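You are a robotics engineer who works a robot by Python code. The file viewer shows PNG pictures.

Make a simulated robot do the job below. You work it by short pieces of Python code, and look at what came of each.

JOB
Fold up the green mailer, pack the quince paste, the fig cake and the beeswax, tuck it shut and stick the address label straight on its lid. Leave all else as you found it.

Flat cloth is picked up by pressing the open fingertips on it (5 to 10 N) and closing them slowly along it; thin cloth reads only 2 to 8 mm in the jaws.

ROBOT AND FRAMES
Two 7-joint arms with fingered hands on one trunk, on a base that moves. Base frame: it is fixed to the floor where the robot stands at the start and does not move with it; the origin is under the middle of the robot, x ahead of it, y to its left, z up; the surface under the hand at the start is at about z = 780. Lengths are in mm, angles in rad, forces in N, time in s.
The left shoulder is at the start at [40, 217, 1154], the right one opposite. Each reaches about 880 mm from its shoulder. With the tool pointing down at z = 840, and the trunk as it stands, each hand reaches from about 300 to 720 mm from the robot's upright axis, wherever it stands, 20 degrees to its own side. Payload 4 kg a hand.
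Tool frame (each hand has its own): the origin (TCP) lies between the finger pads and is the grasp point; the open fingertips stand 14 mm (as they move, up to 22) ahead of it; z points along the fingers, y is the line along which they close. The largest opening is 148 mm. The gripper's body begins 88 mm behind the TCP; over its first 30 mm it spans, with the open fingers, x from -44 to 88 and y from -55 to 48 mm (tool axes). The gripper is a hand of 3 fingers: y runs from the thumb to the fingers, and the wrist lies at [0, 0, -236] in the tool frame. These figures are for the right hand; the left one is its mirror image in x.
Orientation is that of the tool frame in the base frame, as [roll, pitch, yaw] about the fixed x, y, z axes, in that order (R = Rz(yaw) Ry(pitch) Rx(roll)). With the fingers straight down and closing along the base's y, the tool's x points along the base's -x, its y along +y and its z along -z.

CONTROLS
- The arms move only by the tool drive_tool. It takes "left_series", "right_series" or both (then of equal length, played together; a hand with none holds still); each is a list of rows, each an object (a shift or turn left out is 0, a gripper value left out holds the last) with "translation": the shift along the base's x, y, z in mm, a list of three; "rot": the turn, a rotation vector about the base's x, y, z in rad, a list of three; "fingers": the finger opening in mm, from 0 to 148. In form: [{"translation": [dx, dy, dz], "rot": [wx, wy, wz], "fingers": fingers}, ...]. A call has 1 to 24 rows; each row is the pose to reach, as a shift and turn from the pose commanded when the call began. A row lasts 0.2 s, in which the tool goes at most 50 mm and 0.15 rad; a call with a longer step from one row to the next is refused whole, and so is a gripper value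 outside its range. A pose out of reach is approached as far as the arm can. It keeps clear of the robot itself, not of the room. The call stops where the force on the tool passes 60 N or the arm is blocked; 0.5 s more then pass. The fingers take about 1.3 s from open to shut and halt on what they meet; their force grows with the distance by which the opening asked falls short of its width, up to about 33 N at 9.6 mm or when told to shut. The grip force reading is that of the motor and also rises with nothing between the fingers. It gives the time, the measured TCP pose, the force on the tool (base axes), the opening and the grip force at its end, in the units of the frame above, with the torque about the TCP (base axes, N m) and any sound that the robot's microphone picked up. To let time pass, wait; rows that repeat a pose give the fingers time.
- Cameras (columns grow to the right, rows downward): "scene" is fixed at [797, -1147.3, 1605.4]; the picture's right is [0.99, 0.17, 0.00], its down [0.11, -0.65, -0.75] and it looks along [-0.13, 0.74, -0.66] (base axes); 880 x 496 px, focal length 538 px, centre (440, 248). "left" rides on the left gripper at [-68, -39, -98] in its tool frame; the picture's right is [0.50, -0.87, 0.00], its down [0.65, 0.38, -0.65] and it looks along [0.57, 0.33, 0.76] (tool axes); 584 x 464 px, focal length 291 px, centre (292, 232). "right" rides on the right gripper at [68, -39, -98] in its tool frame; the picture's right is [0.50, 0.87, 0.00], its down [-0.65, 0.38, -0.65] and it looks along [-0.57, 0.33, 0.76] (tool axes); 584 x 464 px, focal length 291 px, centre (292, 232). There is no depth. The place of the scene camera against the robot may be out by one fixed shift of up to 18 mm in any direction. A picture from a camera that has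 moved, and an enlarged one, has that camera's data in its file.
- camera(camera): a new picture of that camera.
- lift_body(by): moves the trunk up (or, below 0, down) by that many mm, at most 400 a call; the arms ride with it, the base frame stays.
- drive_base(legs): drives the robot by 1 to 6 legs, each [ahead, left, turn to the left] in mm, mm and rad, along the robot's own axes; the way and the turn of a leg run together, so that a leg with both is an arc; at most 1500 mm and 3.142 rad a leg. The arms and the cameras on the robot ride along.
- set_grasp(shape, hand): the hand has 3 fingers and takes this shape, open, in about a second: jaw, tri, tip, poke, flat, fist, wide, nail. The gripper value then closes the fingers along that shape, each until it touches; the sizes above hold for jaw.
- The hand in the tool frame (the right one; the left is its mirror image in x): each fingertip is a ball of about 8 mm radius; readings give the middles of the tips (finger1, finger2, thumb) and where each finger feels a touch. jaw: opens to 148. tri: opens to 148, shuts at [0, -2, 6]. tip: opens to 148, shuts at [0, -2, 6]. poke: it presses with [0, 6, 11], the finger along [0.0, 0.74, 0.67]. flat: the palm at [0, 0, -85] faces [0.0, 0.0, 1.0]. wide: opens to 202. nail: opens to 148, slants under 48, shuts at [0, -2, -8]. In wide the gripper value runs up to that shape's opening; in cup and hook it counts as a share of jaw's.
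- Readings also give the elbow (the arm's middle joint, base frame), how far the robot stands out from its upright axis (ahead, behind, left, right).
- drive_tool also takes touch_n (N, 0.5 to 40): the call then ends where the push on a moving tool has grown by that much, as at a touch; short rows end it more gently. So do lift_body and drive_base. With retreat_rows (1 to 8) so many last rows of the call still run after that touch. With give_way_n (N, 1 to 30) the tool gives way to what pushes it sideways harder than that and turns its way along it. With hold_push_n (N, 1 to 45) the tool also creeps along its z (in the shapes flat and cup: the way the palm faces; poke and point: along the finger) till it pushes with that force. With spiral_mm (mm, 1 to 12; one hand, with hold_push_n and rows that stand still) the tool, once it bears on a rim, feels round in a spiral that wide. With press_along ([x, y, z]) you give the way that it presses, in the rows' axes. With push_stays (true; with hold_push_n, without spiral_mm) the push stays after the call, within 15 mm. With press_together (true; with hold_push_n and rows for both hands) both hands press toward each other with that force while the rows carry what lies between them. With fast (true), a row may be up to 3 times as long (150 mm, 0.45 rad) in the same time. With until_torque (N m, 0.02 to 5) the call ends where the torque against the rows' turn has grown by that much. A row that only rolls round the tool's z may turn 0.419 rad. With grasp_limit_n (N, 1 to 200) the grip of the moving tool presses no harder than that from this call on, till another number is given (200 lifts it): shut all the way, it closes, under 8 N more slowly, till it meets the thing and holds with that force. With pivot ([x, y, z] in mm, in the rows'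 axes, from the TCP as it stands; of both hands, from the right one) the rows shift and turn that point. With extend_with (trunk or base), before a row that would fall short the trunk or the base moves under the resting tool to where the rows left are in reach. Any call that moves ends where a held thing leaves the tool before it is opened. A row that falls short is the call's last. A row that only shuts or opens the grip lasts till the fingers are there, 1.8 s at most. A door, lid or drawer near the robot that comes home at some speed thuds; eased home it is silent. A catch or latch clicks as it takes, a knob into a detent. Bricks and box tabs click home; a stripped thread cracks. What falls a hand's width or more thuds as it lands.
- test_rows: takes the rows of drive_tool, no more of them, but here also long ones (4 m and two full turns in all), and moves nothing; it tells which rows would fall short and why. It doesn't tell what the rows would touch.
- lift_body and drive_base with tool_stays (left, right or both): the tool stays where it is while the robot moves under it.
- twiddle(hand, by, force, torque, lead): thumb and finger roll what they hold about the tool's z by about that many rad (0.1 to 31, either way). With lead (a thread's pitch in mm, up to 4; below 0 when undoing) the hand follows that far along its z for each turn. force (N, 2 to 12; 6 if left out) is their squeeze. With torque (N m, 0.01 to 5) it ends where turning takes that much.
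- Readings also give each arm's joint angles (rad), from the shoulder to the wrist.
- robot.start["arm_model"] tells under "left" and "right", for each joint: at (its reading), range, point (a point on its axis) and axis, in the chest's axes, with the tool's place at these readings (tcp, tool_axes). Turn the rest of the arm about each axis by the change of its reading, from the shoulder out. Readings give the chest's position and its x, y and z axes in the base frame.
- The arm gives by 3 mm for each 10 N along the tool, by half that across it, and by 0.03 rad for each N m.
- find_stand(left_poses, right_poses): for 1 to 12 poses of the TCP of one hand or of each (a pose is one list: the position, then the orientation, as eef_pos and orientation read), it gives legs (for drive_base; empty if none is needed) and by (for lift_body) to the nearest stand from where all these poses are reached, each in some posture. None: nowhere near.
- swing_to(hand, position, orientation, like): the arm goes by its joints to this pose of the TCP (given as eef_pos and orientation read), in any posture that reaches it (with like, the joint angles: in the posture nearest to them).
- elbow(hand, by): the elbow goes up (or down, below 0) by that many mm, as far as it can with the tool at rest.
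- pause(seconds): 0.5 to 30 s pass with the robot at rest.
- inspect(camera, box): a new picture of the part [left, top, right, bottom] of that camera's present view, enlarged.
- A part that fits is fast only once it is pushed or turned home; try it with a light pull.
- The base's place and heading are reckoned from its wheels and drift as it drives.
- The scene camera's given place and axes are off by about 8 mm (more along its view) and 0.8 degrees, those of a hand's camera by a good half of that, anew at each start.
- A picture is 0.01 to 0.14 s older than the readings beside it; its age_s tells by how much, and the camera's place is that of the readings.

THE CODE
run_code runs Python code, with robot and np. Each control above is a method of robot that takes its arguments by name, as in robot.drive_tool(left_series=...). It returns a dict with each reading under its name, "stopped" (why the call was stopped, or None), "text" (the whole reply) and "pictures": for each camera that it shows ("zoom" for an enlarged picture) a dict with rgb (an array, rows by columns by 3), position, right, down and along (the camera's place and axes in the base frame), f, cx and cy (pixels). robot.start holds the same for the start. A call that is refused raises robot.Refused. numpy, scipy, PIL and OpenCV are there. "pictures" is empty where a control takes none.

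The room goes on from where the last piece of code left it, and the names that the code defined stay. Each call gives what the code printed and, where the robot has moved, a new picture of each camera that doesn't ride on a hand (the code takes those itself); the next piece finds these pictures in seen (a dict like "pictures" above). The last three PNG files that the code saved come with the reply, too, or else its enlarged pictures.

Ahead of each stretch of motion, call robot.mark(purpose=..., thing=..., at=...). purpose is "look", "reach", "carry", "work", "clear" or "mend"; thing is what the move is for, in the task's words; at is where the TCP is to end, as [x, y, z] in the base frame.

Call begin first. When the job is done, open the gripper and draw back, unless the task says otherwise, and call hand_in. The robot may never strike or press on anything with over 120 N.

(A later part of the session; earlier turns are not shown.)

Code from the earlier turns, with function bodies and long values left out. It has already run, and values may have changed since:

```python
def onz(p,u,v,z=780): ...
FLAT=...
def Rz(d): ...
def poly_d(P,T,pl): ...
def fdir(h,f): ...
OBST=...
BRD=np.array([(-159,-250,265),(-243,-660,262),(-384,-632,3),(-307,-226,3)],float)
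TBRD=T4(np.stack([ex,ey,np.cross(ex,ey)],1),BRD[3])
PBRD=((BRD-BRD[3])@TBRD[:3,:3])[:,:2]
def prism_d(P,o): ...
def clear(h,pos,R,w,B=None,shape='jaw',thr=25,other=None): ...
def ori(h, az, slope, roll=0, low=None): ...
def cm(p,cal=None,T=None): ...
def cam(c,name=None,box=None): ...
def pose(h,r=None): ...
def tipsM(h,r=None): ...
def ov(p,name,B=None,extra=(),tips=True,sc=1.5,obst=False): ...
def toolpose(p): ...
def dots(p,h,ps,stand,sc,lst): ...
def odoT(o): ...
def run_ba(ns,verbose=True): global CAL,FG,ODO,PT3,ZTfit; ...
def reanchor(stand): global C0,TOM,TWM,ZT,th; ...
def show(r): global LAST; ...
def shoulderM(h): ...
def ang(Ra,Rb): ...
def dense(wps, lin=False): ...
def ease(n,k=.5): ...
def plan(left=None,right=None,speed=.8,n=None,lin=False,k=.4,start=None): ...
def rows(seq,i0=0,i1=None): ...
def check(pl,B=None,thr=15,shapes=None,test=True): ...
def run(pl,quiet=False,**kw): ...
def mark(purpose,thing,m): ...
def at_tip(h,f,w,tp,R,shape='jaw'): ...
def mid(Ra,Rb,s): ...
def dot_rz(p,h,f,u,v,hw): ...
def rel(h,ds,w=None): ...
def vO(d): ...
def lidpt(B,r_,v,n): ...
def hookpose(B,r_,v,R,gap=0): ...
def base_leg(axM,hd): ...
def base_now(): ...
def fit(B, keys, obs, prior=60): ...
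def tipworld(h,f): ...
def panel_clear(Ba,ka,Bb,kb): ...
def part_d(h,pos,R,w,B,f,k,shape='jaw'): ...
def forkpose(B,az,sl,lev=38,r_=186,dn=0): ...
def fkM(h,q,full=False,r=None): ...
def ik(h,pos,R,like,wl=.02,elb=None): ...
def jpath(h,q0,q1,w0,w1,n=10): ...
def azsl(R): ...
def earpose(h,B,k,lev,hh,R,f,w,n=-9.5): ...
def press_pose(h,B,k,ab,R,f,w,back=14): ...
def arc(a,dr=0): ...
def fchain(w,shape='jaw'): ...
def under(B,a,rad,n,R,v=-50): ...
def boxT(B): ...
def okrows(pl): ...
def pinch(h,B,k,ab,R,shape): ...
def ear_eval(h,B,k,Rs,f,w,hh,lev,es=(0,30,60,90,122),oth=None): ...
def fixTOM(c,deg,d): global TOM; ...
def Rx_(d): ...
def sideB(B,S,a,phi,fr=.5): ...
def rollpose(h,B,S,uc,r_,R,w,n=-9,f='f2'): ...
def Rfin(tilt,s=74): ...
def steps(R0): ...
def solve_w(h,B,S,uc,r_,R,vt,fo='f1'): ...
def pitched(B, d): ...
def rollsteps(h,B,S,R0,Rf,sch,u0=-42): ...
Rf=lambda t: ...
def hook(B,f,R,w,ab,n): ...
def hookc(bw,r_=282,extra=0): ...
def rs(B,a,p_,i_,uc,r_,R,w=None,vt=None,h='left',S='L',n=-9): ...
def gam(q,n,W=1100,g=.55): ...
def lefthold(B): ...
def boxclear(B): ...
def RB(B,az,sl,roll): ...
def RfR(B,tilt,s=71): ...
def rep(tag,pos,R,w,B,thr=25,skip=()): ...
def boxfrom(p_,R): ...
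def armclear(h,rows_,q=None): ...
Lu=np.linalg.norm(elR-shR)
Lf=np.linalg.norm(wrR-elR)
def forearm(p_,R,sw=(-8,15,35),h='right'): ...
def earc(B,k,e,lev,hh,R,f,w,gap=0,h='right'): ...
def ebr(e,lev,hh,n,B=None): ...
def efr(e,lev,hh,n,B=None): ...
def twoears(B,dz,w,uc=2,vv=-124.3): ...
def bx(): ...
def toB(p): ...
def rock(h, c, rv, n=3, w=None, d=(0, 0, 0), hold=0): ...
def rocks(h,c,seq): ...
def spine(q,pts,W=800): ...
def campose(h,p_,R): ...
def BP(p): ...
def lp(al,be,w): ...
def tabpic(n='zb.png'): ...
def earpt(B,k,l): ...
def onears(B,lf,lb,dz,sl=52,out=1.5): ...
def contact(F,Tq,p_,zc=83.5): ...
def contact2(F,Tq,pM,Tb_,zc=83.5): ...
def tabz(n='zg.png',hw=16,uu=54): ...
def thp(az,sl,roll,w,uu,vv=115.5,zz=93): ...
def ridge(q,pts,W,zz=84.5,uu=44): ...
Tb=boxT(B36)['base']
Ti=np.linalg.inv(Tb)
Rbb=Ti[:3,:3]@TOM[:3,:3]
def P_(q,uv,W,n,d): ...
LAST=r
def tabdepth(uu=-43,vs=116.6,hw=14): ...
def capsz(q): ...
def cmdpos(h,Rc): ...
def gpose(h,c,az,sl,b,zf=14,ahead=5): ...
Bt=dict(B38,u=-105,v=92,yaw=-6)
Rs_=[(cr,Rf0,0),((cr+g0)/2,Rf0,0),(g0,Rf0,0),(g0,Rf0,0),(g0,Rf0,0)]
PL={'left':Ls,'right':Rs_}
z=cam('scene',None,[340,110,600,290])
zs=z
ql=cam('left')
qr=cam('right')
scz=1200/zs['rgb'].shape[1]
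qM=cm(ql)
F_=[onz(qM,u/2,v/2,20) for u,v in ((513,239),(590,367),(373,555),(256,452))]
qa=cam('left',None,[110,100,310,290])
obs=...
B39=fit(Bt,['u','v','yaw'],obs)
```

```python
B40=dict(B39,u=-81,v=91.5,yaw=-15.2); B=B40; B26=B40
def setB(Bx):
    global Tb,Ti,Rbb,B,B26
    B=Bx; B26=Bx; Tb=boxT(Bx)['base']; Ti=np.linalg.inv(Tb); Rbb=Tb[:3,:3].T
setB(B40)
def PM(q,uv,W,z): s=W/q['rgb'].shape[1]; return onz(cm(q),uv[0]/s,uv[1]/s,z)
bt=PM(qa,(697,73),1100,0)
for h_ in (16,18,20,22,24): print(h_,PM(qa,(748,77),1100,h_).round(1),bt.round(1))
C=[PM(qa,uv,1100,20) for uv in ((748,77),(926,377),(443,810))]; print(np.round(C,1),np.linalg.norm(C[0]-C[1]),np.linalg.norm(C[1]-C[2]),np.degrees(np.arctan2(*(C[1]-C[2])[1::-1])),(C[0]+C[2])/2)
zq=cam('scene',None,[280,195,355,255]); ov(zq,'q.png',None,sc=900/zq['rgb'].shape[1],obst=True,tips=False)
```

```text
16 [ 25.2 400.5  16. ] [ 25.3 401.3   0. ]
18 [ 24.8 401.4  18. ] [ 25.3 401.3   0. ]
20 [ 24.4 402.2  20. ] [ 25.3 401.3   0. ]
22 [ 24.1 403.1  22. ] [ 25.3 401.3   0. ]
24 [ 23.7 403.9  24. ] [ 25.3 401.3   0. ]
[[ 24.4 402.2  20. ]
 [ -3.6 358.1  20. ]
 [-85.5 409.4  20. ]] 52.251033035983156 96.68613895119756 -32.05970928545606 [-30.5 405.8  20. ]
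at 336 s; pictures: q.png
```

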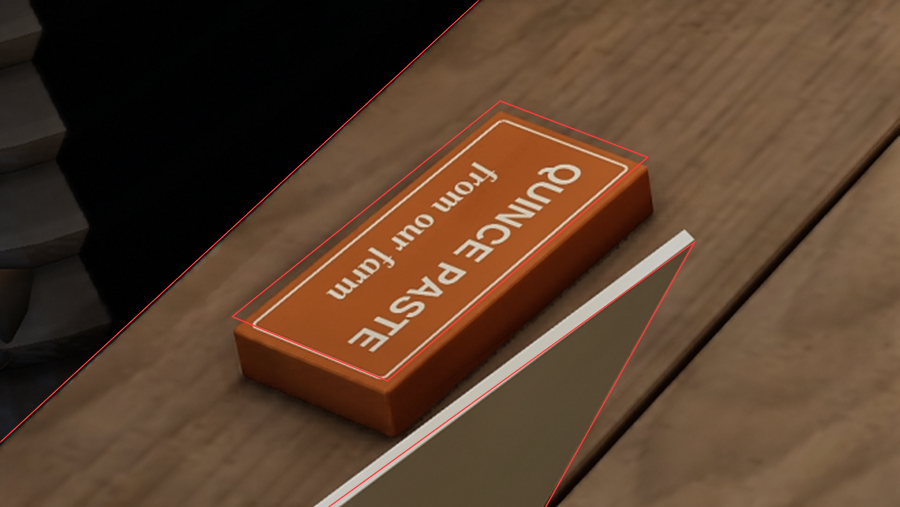

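```python
bt=[PM(zq,uv,900,0) for uv in ((654,211),(394,436),(241,374))]
for h_ in (18,20,22,24): print(h_,[(PM(zq,uv,900,h_)-b)[:2].round(1).tolist() for uv,b in zip(((646,165),(389,393),(233,331)),bt)])
C=np.array([PM(zq,uv,900,20) for uv in ((503,110),(646,165),(389,393),(233,331))]); print(C.round(1),C.mean(0),np.degrees(np.arctan2(*(C[1]-C[2]+C[0]-C[3])[1::-1])),np.linalg.norm(C[0]-C[1]),np.linalg.norm(C[1]-C[2]))
OBST['quince']=(C[:,:2],0,20); OBST['fig']=(np.array([[24.6,401.6],[-3.5,357.3],[-86,409],[-58,453.5]]),0,20)
gF=gpose('left',(-30.5,405),-32,56,53,zf=14,ahead=4)
gQ=gpose('right',C.mean(0),85,56,56,zf=14,ahead=4); preQ=gQ[0]-gQ[1][:,2]*25+[0,0,40]
pr_,Rr_=pose('right'); pl_,Rl_=pose('left'); Rrc=Rs_[-1][1]; cr=cmdpos('right',Rrc); print(cr-pr_)
Rbx=RfR(B,0)
PR=plan(right=[(cr+[0,0,3],mid(Rrc,Rbx,.3),40),(cr+[0,-1,40],mid(Rrc,Rbx,.5),50),(cr+[-25,-4,105],mid(Rrc,gQ[1],.12),60),((cr+preQ)/2+[0,0,85],mid(Rrc,gQ[1],.6),80),(preQ,gQ[1],gQ[2])],start={'right':(cr,Rrc,22)},speed=.75)
check(PR,B,thr=20); ac,qq=armclear('right',PR['right']+[gQ]); print([a[0] for a in ac],max(a[2] for a in ac),qq.round(2),ac[-1])
for i,x in enumerate(PR['right'][:7]): print(i,x[0].round(),round(x[2]),clear('right',*x,B,thr=10)[:3])
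```

```text
18 [[0.2, -1.0], [2.7, -1.6], [2.3, -1.8]]
20 [[1.9, -3.2], [4.3, -3.5], [4.1, -3.6]]
22 [[3.5, -5.3], [5.9, -5.3], [5.8, -5.5]]
24 [[5.1, -7.4], [7.6, -7.2], [7.6, -7.4]]
[[-433.4   34.3   20. ]
 [-380.1   29.4   20. ]
 [-388.3  -89.4   20. ]
 [-443.6  -85.4   20. ]] [-411.4  -27.8   20. ] 85.59307801441875 53.51901277847659 119.01190982660196
[-2.  -0.8  0.1]
rows 13
right reach max 545 [((-9, 0), ('f2tip', 'iR')), ((-7, 0), ('f2', 'pR')), ((-7, 3), ('f2tip', 'pR')), ((-5, 0), ('f2tip', 'eFR')), ((-4, 0), ('thtip', 'iR')), ((-3, 0), ('f2tip', 'base')), ((-2, 0), ('f2tip', 'sR')), ((0, 0), ('f2tip', 'table')), ((0, 0), ('thtip', 'eBR')), ((3, 0), ('thtip', 'sR'))]
every row is in reach
[140, 145, 155, 158, 162, 160, 161, 164, 169, 174, 179, 184, 189, 194, 169] 0.0 [ 1.7  0.8 -2.   2.4 -1.9  0.8 -0.2] (169, 0, np.float64(0.0), [-478.0, -402.0, 310.0])
0 [-122.  -24.   20.] 22 [(-9, 'f2tip', 'iR'), (-7, 'f2', 'pR'), (-5, 'f2tip', 'eFR')]
1 [-122.  -25.   28.] 42 [(-4, 'f2tip', 'iR'), (-3, 'f2', 'pR'), (0, 'f2tip', 'eFR')]
2 [-122.  -25.   62.] 50 [(-3, 'f2tip', 'iR'), (1, 'f2tip', 'eFR'), (2, 'thtip', 'iR')]
3 [-130.  -27.  100.] 55 [(-7, 'f2tip', 'iR'), (-7, 'f2tip', 'pR'), (-1, 'f2tip', 'eFR')]
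4 [-148.  -28.  126.] 60 []
5 [-168.  -28.  132.] 65 []
6 [-194.  -27.  136.] 69 []
at 336 s; pictures: scene
```

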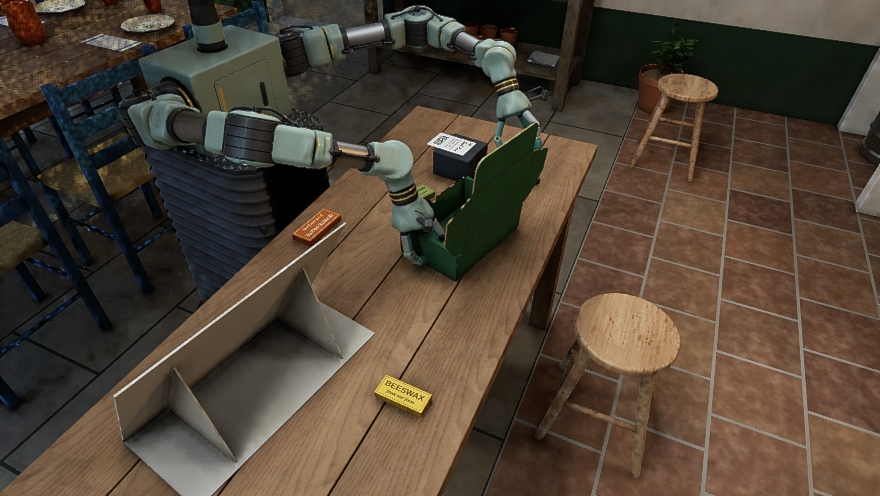

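```python
def gpose(h,c,az,sl,b,zf=12,ahead=4,cl=7):
    R=ori(h,az,sl,0); rf=(b/2+7)/.866; m=np.array([c[0]+ahead*np.cos(np.radians(az)),c[1]+ahead*np.sin(np.radians(az)),zf])
    return m-R@np.array([0,rf/2,6]),R,2*((b/2+8+cl)/.866-8)
C=np.array([PM(zq,uv,900,16.5) for uv in ((503,110),(646,165),(389,393),(233,331))]); OBST['quince']=(C[:,:2],0,17); OBST['fig']=(OBST['fig'][0],0,18)
gF=gpose('left',(-30,404.5),-32,56,53,zf=12.5)
gQ=gpose('right',C.mean(0),85.5,56,54); preQ=gQ[0]-gQ[1][:,2]*25+[0,0,40]
PR=plan(right=[(cr+[1,4,2],mid(Rrc,Rbx,.6),40),(cr+[1,6,36],Rbx,54),(cr+[-4,6,98],Rbx,60),(cr+[-60,4,122],mid(Rbx,gQ[1],.2),66),((cr+preQ)/2+[-30,0,80],mid(Rbx,gQ[1],.65),80),(preQ,gQ[1],gQ[2]+4)],start={'right':(cr,Rrc,22)},speed=.7)
n=len(PR['right'])-1
for i,x in enumerate(PR['right'][:8]): print(i,x[0].round(),round(x[2]),clear('right',*x,B,thr=10)[:3])
Ld=plan(left=[(gF[0]-gF[1][:,2]*8+[0,0,14],gF[1],gF[2]+2),gF],n=6)['left']
Ld+= [(gF[0],gF[1],gF[2])]+[(gF[0],gF[1],0)]*(n-7)
PL={'left':Ld,'right':PR['right']}; print(n,len(Ld),okrows(PL)); print([clear('left',*x,B,thr=12) for x in Ld[4:8]])
```

```text
0 [-122.  -24.   20.] 22 [(-9, 'f2tip', 'iR'), (-7, 'f2', 'pR'), (-5, 'f2tip', 'eFR')]
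1 [-121.  -21.   21.] 35 [(-3, 'f2tip', 'base'), (-2, 'f2tip', 'iR'), (-1, 'f2tip', 'table')]
2 [-121.  -19.   35.] 47 [(4, 'f2tip', 'iR'), (6, 'thtip', 'iR'), (8, 'f2', 'fw')]
3 [-121.  -18.   70.] 55 [(8, 'f2tip', 'iR'), (8, 'thtip', 'iR'), (9, 'th', 'pR')]
4 [-124.  -18.  107.] 58 [(10, 'f2tip', 'iR'), (10, 'f2tip', 'pR')]
5 [-132.  -19.  127.] 61 []
6 [-159.  -20.  139.] 64 []
7 [-187.  -21.  142.] 67 []
17 18 (True, 'every row is in reach')
[[(11, 'f1tip', 'fig')], [(6, 'f1tip', 'fig'), (7, 'f2tip', 'fig'), (10, 'f1tip', 'table'), (10, 'f2tip', 'table')], [(1, 'f1tip', 'table'), (1, 'f2tip', 'table'), (6, 'f1tip', 'fig'), (7, 'f2tip', 'fig')], [(1, 'f1tip', 'table'), (1, 'f2tip', 'table'), (6, 'f1tip', 'fig'), (7, 'f2tip', 'fig')]]
at 336 s; pictures: scene
```

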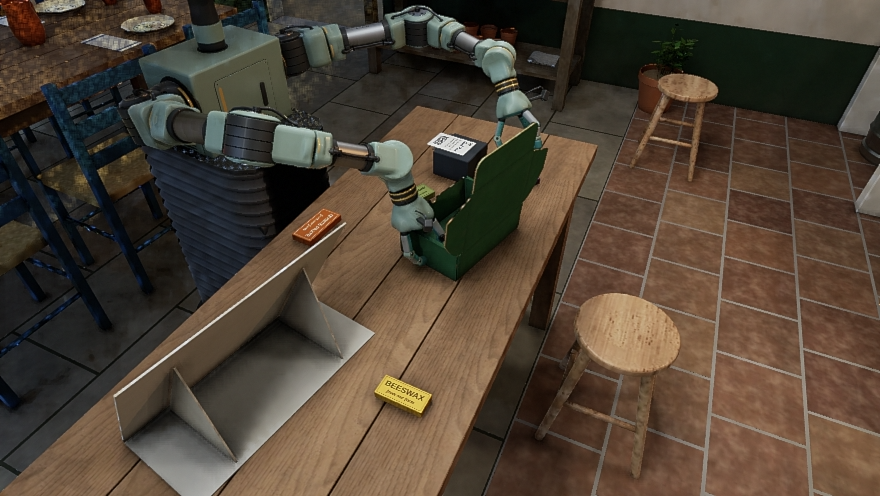

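```python
Rr2=[PR['right'][0],(cr+[0.5,2,1],mid(Rrc,Rbx,.3),32),(cr+[1,4,4],mid(Rrc,Rbx,.6),42)]+PR['right'][2:]
PL={'left':Ld+[Ld[-1]],'right':Rr2}; ok=okrows(PL); print(ok)
if ok[0]:
    mark('reach','quince paste and fig cake',preQ); r=run(PL,grasp_limit_n=12)
    print(tipsM('left'))
    ql=cam('left'); gam(ql,'l.png',1100,.7); qr=cam('right'); ov(qr,'r.png',None,sc=2,tips=False,obst=True)
    z=cam('scene',None,[280,110,600,290]); ov(z,'z.png',B,sc=1200/z['rgb'].shape[1],tips=False); zs=z
```

```text
(True, 'every row is in reach')
t 341.3 stopped: None
  left [-16.  395.1  30.3] F [0.5 0.7 1.9] w 27.6 g 11.9 q [1.6, 0.88, -1.85, 1.13, -1.5, 0.9, -0.55] elb [-401.  524.  285.]
  right [-414.8  -21.3   89.8] F [ 0.4 -0.6 -0.6] w 83.6 g 0.1 q [1.87, 0.83, -1.94, 2.4, -1.71, 0.85, -0.33] elb [-499. -414.  355.]
   ['left_touch: [[-26.0, 16.1, 5.7], [28.1, 16.3, 5.0], [0.0, 0.0, 11.3]]', "left joints allow a turn about the tool's z of: [2.443, -3.84]", "right joints allow a turn about the tool's z of: [3.316, -2.618]"]
{'f1': array([ -6.5, 427.9,  15.6]), 'f2': array([-42.5, 372.8,  17.5]), 'th': array([-14.8, 394.1,  29. ])}
at 341 s; pictures: scene, l.png, r.png, z.png
```

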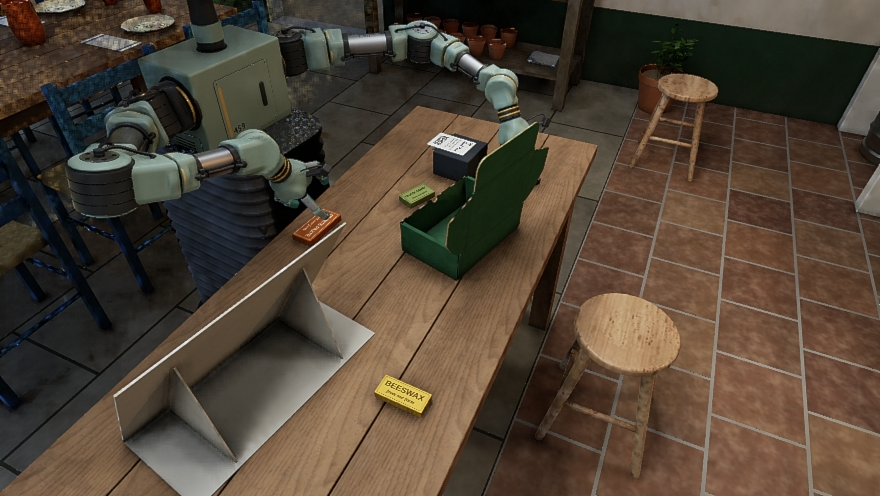

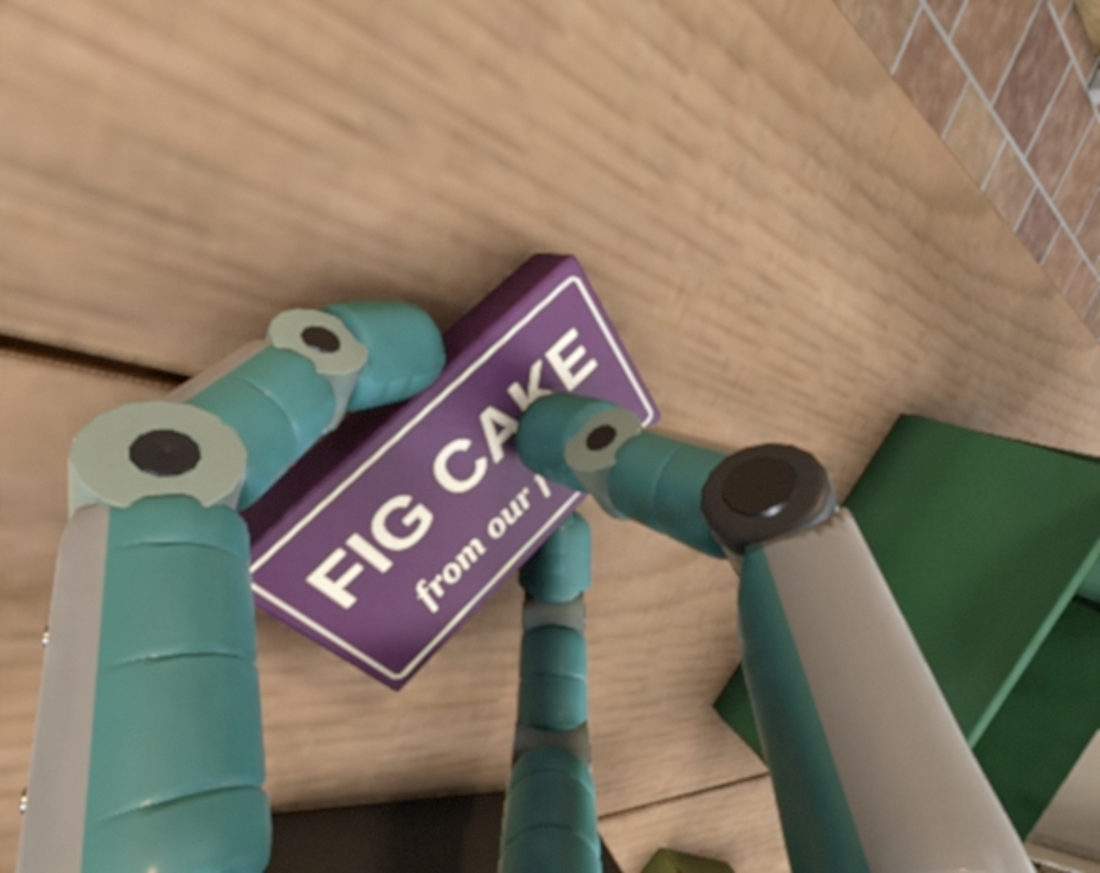

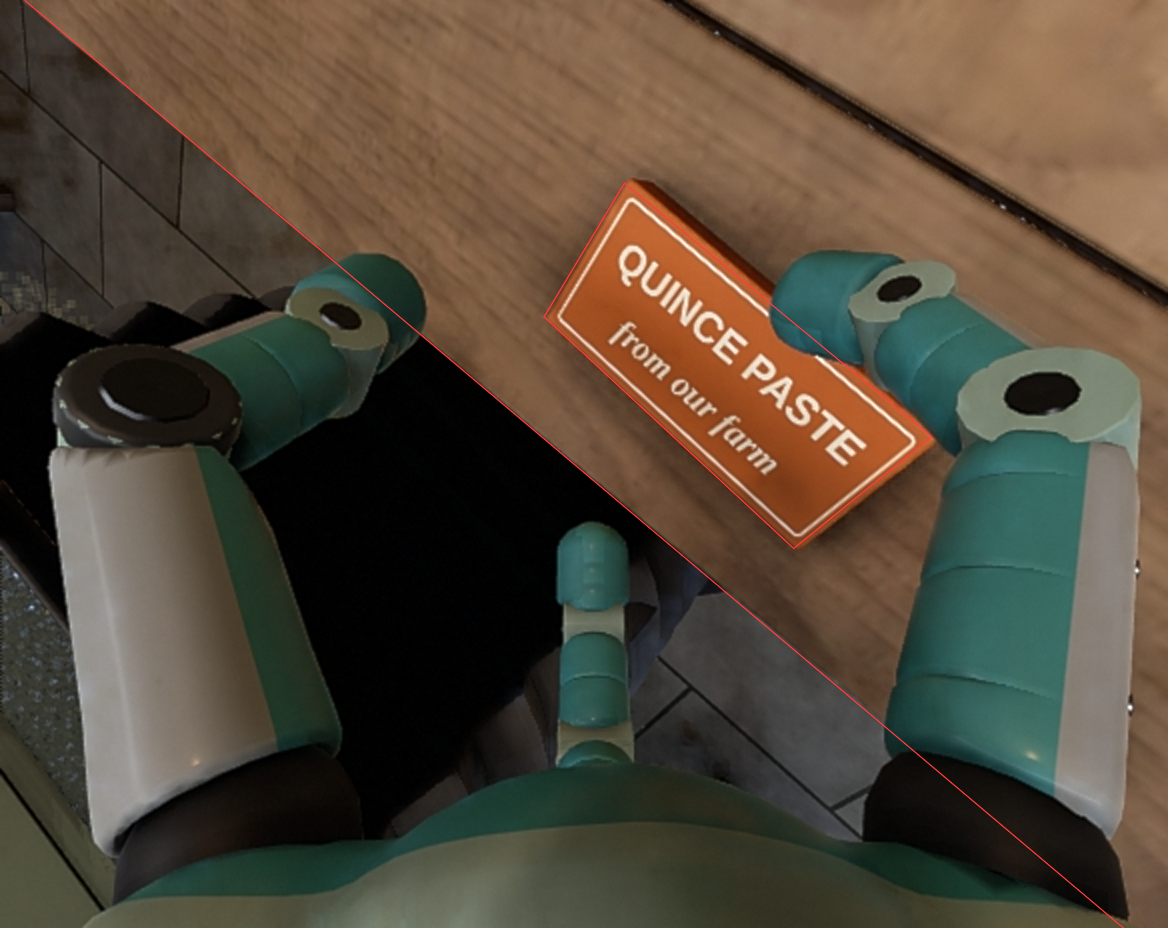

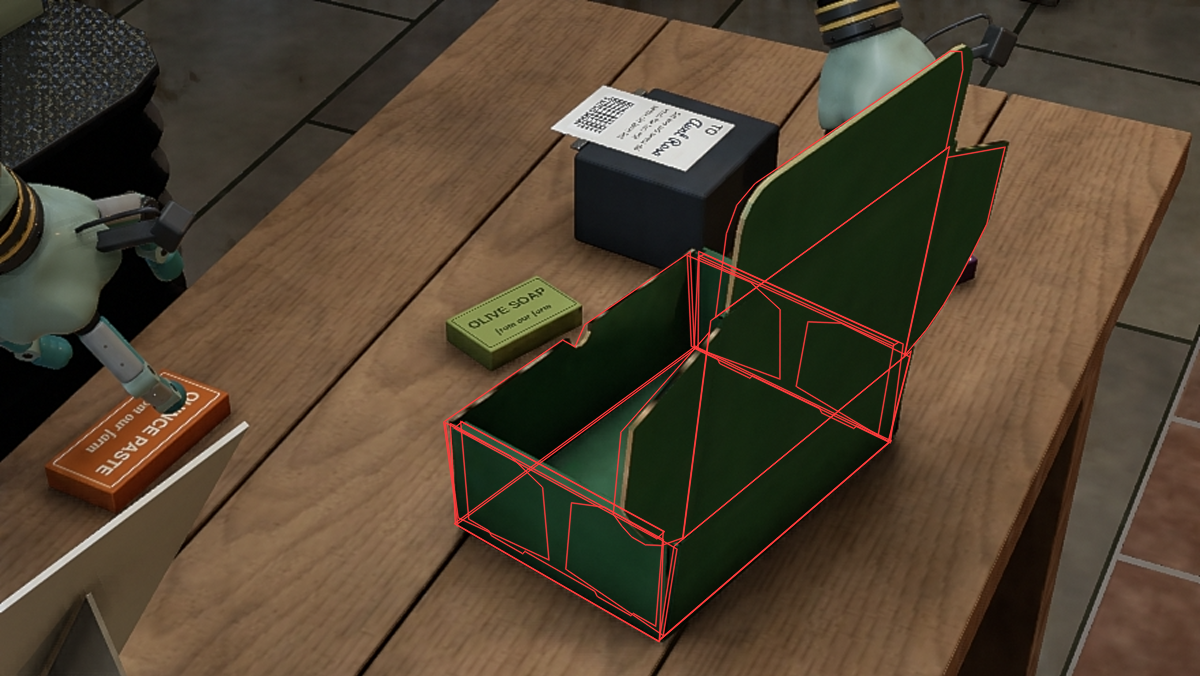

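```python
for h_ in (16,18,20): 
    C2=np.array([PM(qr,uv,1168,h_) for uv in ((545,317),(630,181),(934,441),(795,548))]); print(h_,C2.mean(0).round(1),np.linalg.norm(C2[0]-C2[1]).round(1),np.linalg.norm(C2[1]-C2[2]).round(1),np.degrees(np.arctan2(*(C2[1]-C2[2]+C2[0]-C2[3])[1::-1])).round(1),C2[1].round(1),PM(qr,(644,179),1168,0).round(1))
C2=np.array([PM(qr,uv,1168,17.5) for uv in ((545,317),(630,181),(934,441),(795,548))]); cQ=C2.mean(0)
gQ=gpose('right',cQ,85.5,56,54,zf=11.7)
Rd=plan(right=[(gQ[0]-gQ[1][:,2]*8+[0,0,12],gQ[1],gQ[2]+2),gQ],n=6)['right']; Rd+=[gQ]+[(gQ[0],gQ[1],0)]*7
pl_,Rl_=pose('left')
Lu_=plan(left=[(gF[0]+[0,0,12],gF[1],0),(gF[0]+[0,-4,75],gF[1],0)],start={'left':(gF[0],gF[1],0)},n=len(Rd)-1)['left']
PL={'left':Lu_,'right':Rd}; ok=okrows(PL); print(ok)
if ok[0]:
    mark('reach','quince paste',gQ[0]); r=run(PL,grasp_limit_n=12)
    print(tipsM('left'),tipsM('right'))
    ql=cam('left'); gam(ql,'l.png',900,.7); qr=cam('right'); gam(qr,'r.png',900,.7)
```

```text
16 [-414.4  -25.2   16. ] 55.5 120.3 85.2 [-381.7   31.9   16. ] [-381.6   34.7    0. ]
18 [-413.7  -25.4   18. ] 54.9 119.0 85.2 [-381.3   31.1   18. ] [-381.6   34.7    0. ]
20 [-412.9  -25.7   20. ] 54.3 117.7 85.2 [-381.    30.2   20. ] [-381.6   34.7    0. ]
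(True, 'every row is in reach')
t 344.7 stopped: None
  left [-15.8 391.5 103. ] F [ 0.2 -0.4 -1.7] w 28.4 g 12.0 q [1.76, 0.88, -1.86, 1.15, -1.54, 1.05, -0.55] elb [-400.  531.  324.]
  right [-412.2   -8.3   27.3] F [-0.1 -0.7  0.2] w 49.2 g 0.1 q [1.72, 0.77, -2.01, 2.38, -1.95, 0.78, -0.18] elb [-473. -401.  314.]
   ['left_touch: [[-26.9, 16.3, 6.0], [27.6, 16.6, 6.4], [-0.6, 1.5, 9.7]]', 'right_touch: [[32.1, 22.9, 11.2], [-29.7, 22.0, 9.2], -]', "left joints allow a turn about the tool's z of: [2.443, -3.491]", "right joints allow a turn about the tool's z of: [4.189, -3.491]"]
{'f1': array([ -7.4, 423.8,  88.9]), 'f2': array([-41.7, 368.7,  89.1]), 'th': array([-13.2, 389.7, 101.7])} {'f1': array([-377.1,  -24.1,   10.6]), 'f2': array([-447.8,  -18.1,   11. ]), 'th': array([-410.5,   13.8,   34.9])}
at 346 s; pictures: scene, l.png, r.png
```

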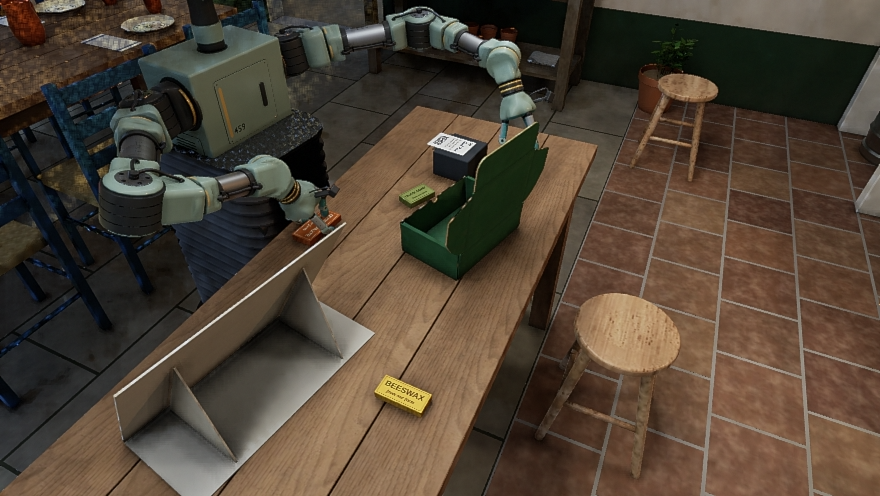

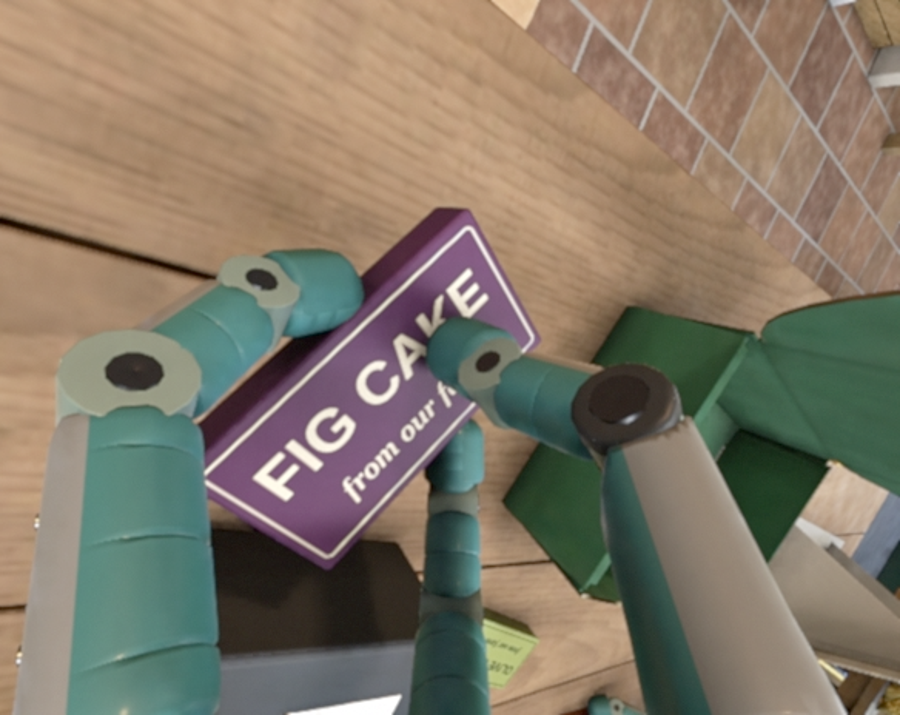

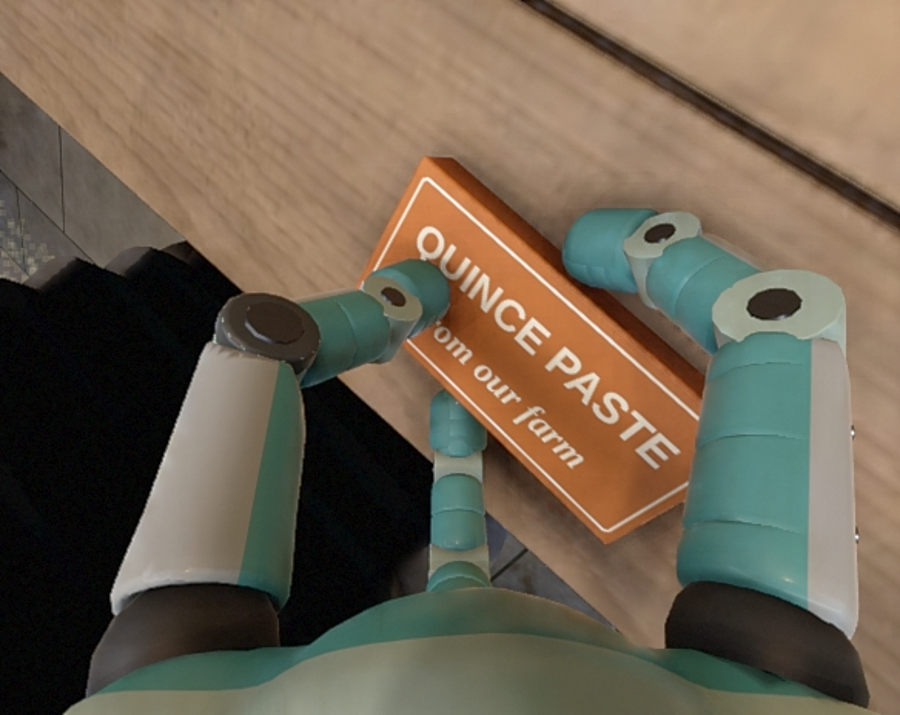

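```python
qr=cam('right'); gam(qr,'r.png',900,.7)
scz=1200/zs['rgb'].shape[1]
B41=fit(B,['u','v','yaw'],[(zs,scz,'base',(82,-125,0),(661,643)),(zs,scz,'base',(83,124,0),(894,441)),(zs,scz,'base',(-82,-125,0),(459,527)),(zs,scz,'wL',(286,184),(1008,142)),(zs,scz,'wR',(286,-184),(628,430)),(zs,scz,'fw',(-160,122),(693,250)),(zs,scz,'fw',(-160,-122),(447,424))])
setB(dict(B41,v=B41['v']-1.5))
def itembox(c,az,L,Wd,H,z0=0):
    return np.array([Rz(az)@[a*L/2,b*Wd/2,0]+[c[0],c[1],z0+k*H] for a in (-1,0,1) for b in (-1,1) for k in (0,1)])
def itemclear(P,Bx):
    T=boxT(Bx); Q=np.concatenate([np.linspace(a,b,8) for a in P for b in P]); o=[(round(poly_d(Q,T[k],FLAT[k]).min()),k) for k in FLAT if k!='base']+[(round(prism_d(Q,OBST[k]).min()),k) for k in ('soap','disp')]+[(round(poly_d(Q,TBRD,PBRD).min()),'board')]
    return sorted(o)[:2]
Iq=(itembox(cQ,85.5,119,55,17)-gQ[0])@gQ[1]
plQ=gpose('right',BP([11,-42,0]),B['yaw'],56,54,zf=11.7+2.85)
up=lambda g,du,dz:(g[0]+Rbb.T@[du,0,dz],g[1],0)
PR=plan(right=[(gQ[0]+[0,0,25],gQ[1],0),(gQ[0]+[50,5,110],mid(gQ[1],plQ[1],.25),0),((gQ[0]+plQ[0])/2+[35,0,128],mid(gQ[1],plQ[1],.72),0),up(plQ,-22,112),up(plQ,-4,62),up(plQ,0,22)],start={'right':(gQ[0],gQ[1],0)},speed=.62)
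for i,(p,R,w) in enumerate(PR['right']): print(i,p.round(),clear('right',p,R,64,B,thr=20)[:2],itemclear(Iq@R.T+p,B))
print(okrows(PR)); print(clear('right',plQ[0],plQ[1],80,B,thr=30))
```

```text
{'u': -79.4, 'v': 94.0, 'yaw': -14.9} res [ 1.1  0.   0.4  0.5 -1.2 -0.6 -0.1  1.9  0.5  0.4 -1.3  0.   0.1 -2.5]
0 [-413.   -8.   28.] [(-2, 'f2tip', 'quince'), (-1, 'f1tip', 'quince')] [(160, 'board'), (164, 'soap')]
1 [-413.   -8.   48.] [(8, 'f1tip', 'quince'), (8, 'f2tip', 'quince')] [(161, 'board'), (164, 'soap')]
2 [-411.   -8.   67.] [] [(164, 'soap'), (165, 'board')]
3 [-406.   -8.   86.] [] [(165, 'soap'), (170, 'board')]
4 [-396.   -7.  106.] [] [(161, 'fw'), (162, 'eFR')]
5 [-383.   -6.  123.] [] [(146, 'fw'), (147, 'eFR')]
6 [-368.   -4.  135.] [] [(131, 'fw'), (132, 'eFR')]
7 [-354.   -3.  140.] [] [(116, 'fw'), (117, 'eFR')]
8 [-337.   -1.  144.] [] [(100, 'fw'), (101, 'eFR')]
9 [-319.    1.  148.] [] [(83, 'fw'), (84, 'eFR')]
10 [-298.    4.  151.] [] [(67, 'fw'), (68, 'eFR')]
11 [-275.    7.  154.] [] [(54, 'fw'), (56, 'eFR')]
12 [-252.   10.  156.] [] [(47, 'iR'), (47, 'pR')]
13 [-229.   14.  157.] [] [(45, 'iR'), (45, 'pR')]
14 [-205.   18.  157.] [] [(45, 'iR'), (45, 'pR')]
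15 [-180.   24.  157.] [] [(45, 'iR'), (45, 'pR')]
16 [-152.   32.  155.] [] [(43, 'iR'), (43, 'pR')]
17 [-125.   41.  152.] [] [(44, 'fw'), (44, 'iR')]
18 [-102.   48.  148.] [] [(40, 'fw'), (49, 'iR')]
19 [-85.  50. 143.] [] [(39, 'fw'), (43, 'lid')]
20 [-74.  48. 124.] [] [(31, 'lid'), (33, 'fw')]
21 [-67.  46.  95.] [] [(21, 'bw'), (22, 'lid')]
22 [-64.  45.  73.] [(17, 'f1', 'iR'), (17, 'f1', 'pR')] [(16, 'bw'), (26, 'lid')]
23 [-63.  45.  53.] [(14, 'thtip', 'bw'), (15, 'f1', 'iR')] [(12, 'bw'), (34, 'fw')]
(True, 'every row is in reach')
[(0, 'f1tip', 'base'), (0, 'f2tip', 'base'), (3, 'f1tip', 'table'), (3, 'f2tip', 'table'), (6, 'thtip', 'bw'), (12, 'f1', 'iR'), (14, 'th', 'lid'), (16, 'f1', 'eFR'), (19, 'f1', 'sR'), (21, 'f1', 'pR'), (22, 'f1', 'eBR')]
at 346 s; pictures: scene, r.png
```

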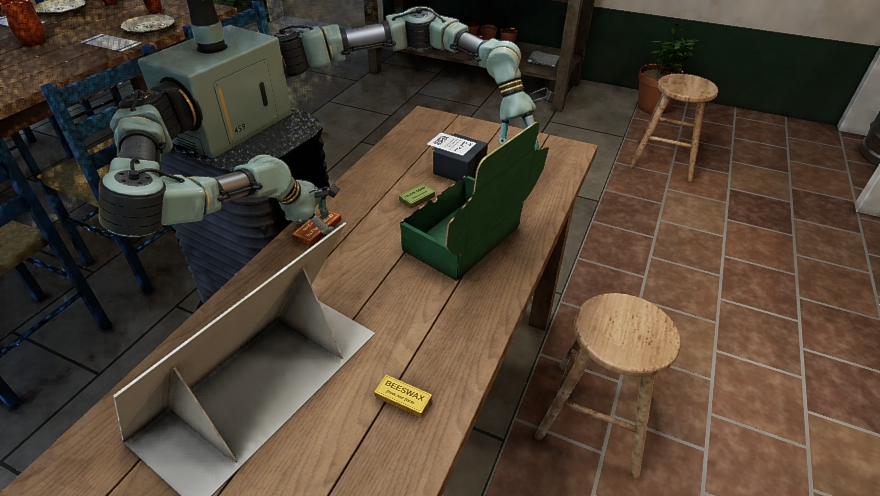

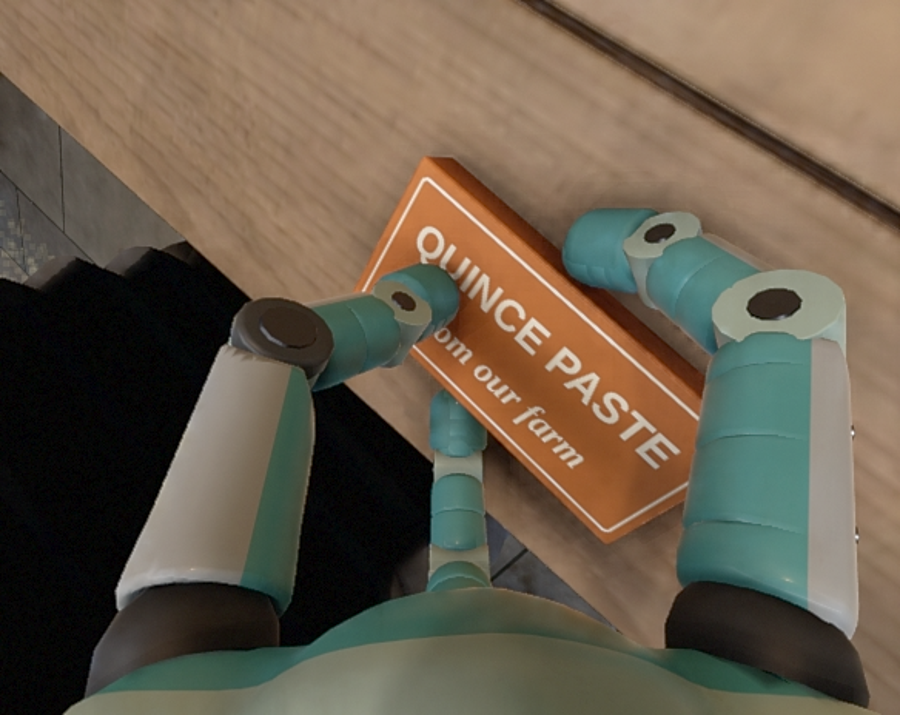

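```python
r=robot.drive_tool(right_series=[{'fingers':0}]*4,grasp_limit_n=12); show(r); print(tipsM('right'))
plQ=gpose('right',BP([8,-42,0]),B['yaw'],56,54,zf=11.7+2.85)
PR=plan(right=[(gQ[0]+[0,0,25],gQ[1],0),(gQ[0]+[50,5,105],mid(gQ[1],plQ[1],.25),0),((gQ[0]+plQ[0])/2+[35,0,120],mid(gQ[1],plQ[1],.72),0),up(plQ,-22,106),up(plQ,-4,60),up(plQ,0,22)],start={'right':(gQ[0],gQ[1],0)},speed=.65)
if r['right_grip_force']>9 and okrows(PR)[0]:
    mark('carry','quince paste',plQ[0]); r=run(PR); bx()
    qr=cam('right'); ov(qr,'r.png',B,sc=2,tips=False)
    z=cam('scene',None,[370,150,530,290]); gam(z,'z.png',900,.7)
```

```text
t 347.2 stopped: None
  left [-15.8 391.4 103. ] F [-0.4  0.7 -1.3] w 29.6 g 11.7 q [1.76, 0.88, -1.86, 1.15, -1.54, 1.05, -0.55] elb [-400.  531.  324.]
  right [-412.3   -8.7   27.7] F [ 0.2 -0.1  1.4] w 30.2 g 12.1 q [1.72, 0.77, -2.01, 2.38, -1.95, 0.77, -0.19] elb [-474. -402.  313.]
   ['left_mean force: [-0.13, 0.05, -1.13]', 'left_touch: [[-27.3, 16.3, 6.1], [27.9, 16.9, 4.5], [0.1, 1.4, 8.4]]', 'right_mean force: [-0.07, -0.5, 0.99]', 'right_touch: [[29.3, 18.1, 6.2], [-27.3, 18.5, 6.4], [-0.7, -2.1, 11.3]]', "right joints allow a turn about the tool's z of: [4.189, -3.491]"]
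{'f1': array([-379. ,  -23.5,   12.1]), 'f2': array([-446.1,  -17.1,   12.4]), 'th': array([-411.3,   -4. ,   26.3])}
t 352.2 stopped: None
  left [-15.2 391.6 102.8] F [-0.5  0.1 -1. ] w 29.6 g 12.0 q [1.76, 0.89, -1.87, 1.16, -1.55, 1.05, -0.54] elb [-404.  531.  323.]
  right [-65.7  46.6  51.7] F [ 0.5 -0.2 -2. ] w 28.0 g 12.0 q [1.7, -0.03, -1.94, 1.16, -2.32, 1.39, 1.1] elb [-363. -136.  321.]
   ['left_touch: [[-27.6, 15.6, 4.9], [28.6, 15.9, 4.9], [0.6, 1.0, 8.0]]', 'right_touch: [[27.5, 17.2, 5.0], [-27.5, 17.2, 4.9], [0.2, 2.0, 9.1]]', "right joints allow a turn about the tool's z of: [2.269, -4.189]"]
left tcp [-14.6, 305.6, 102.8] {'f1': [-14.8, 339.1, 88.7], 'f2': [-34.6, 277.0, 88.7], 'th': [-10.6, 303.7, 102.3]}
right tcp [25.0, -40.8, 51.7] {'f1': [13.7, -73.3, 38.2], 'f2': [13.3, -8.3, 38.2], 'th': [27.1, -41.5, 49.7]}
at 352 s; pictures: scene, r.png, z.png
```

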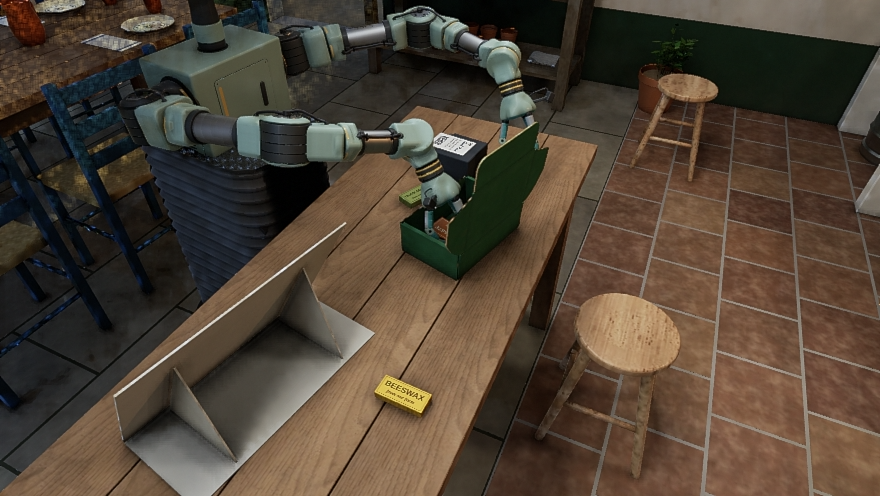

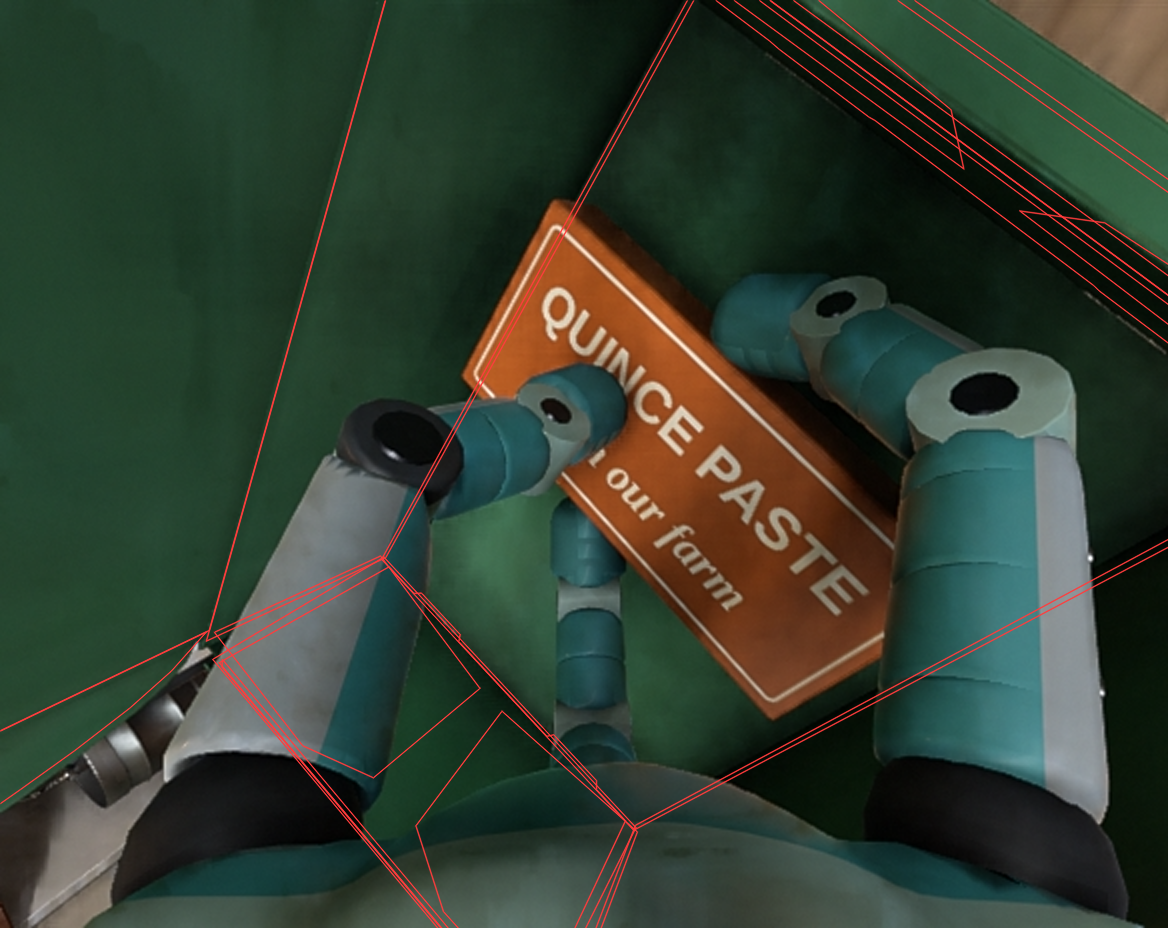

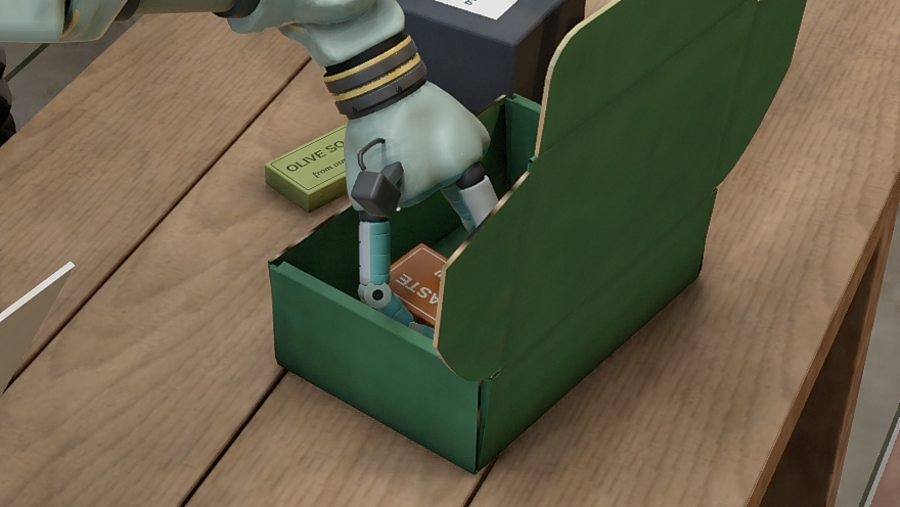

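```python
print(base_now(),LAST['stands out (ahead, behind, left, right)'] if 'stands out (ahead, behind, left, right)' in LAST else [ (k,LAST[k]) for k in LAST if 'stand' in k or 'trunk' in k or 'chest' in k]); print(Lu,Lf,BRD,shoulderM('right'),shoulderM('left'))
zw=cam('scene',None,[360,360,450,430]); ov(zw,'w.png',None,sc=900/zw['rgb'].shape[1],obst=True,tips=False)
zb=cam('scene',None,[220,200,450,430]); ov(zb,'b.png',None,sc=900/zb['rgb'].shape[1],obst=True,tips=False)
```

```text
(array([-744. ,   78.8]), np.float64(-6.084074855046834)) [('trunk travel left (down, up)', [-232.0, 273.0]), ('stands out', [718.0, 276.0, 554.0, 276.0]), ('chest position', [59.9, 27.4, 1062.2]), ('chest axes', [[0.9321, -0.3622, -0.0056], [0.3622, 0.9321, -0.0021], [0.0059, -0.0001, 1.0]])]
367.21638413178226 283.3351714582067 [[-159. -250.  265.]
 [-243. -660.  262.]
 [-384. -632.    3.]
 [-307. -226.    3.]] [-726.8 -136.3  284.2] [-681.   294.5  283.3]
at 352 s; pictures: w.png, b.png
```

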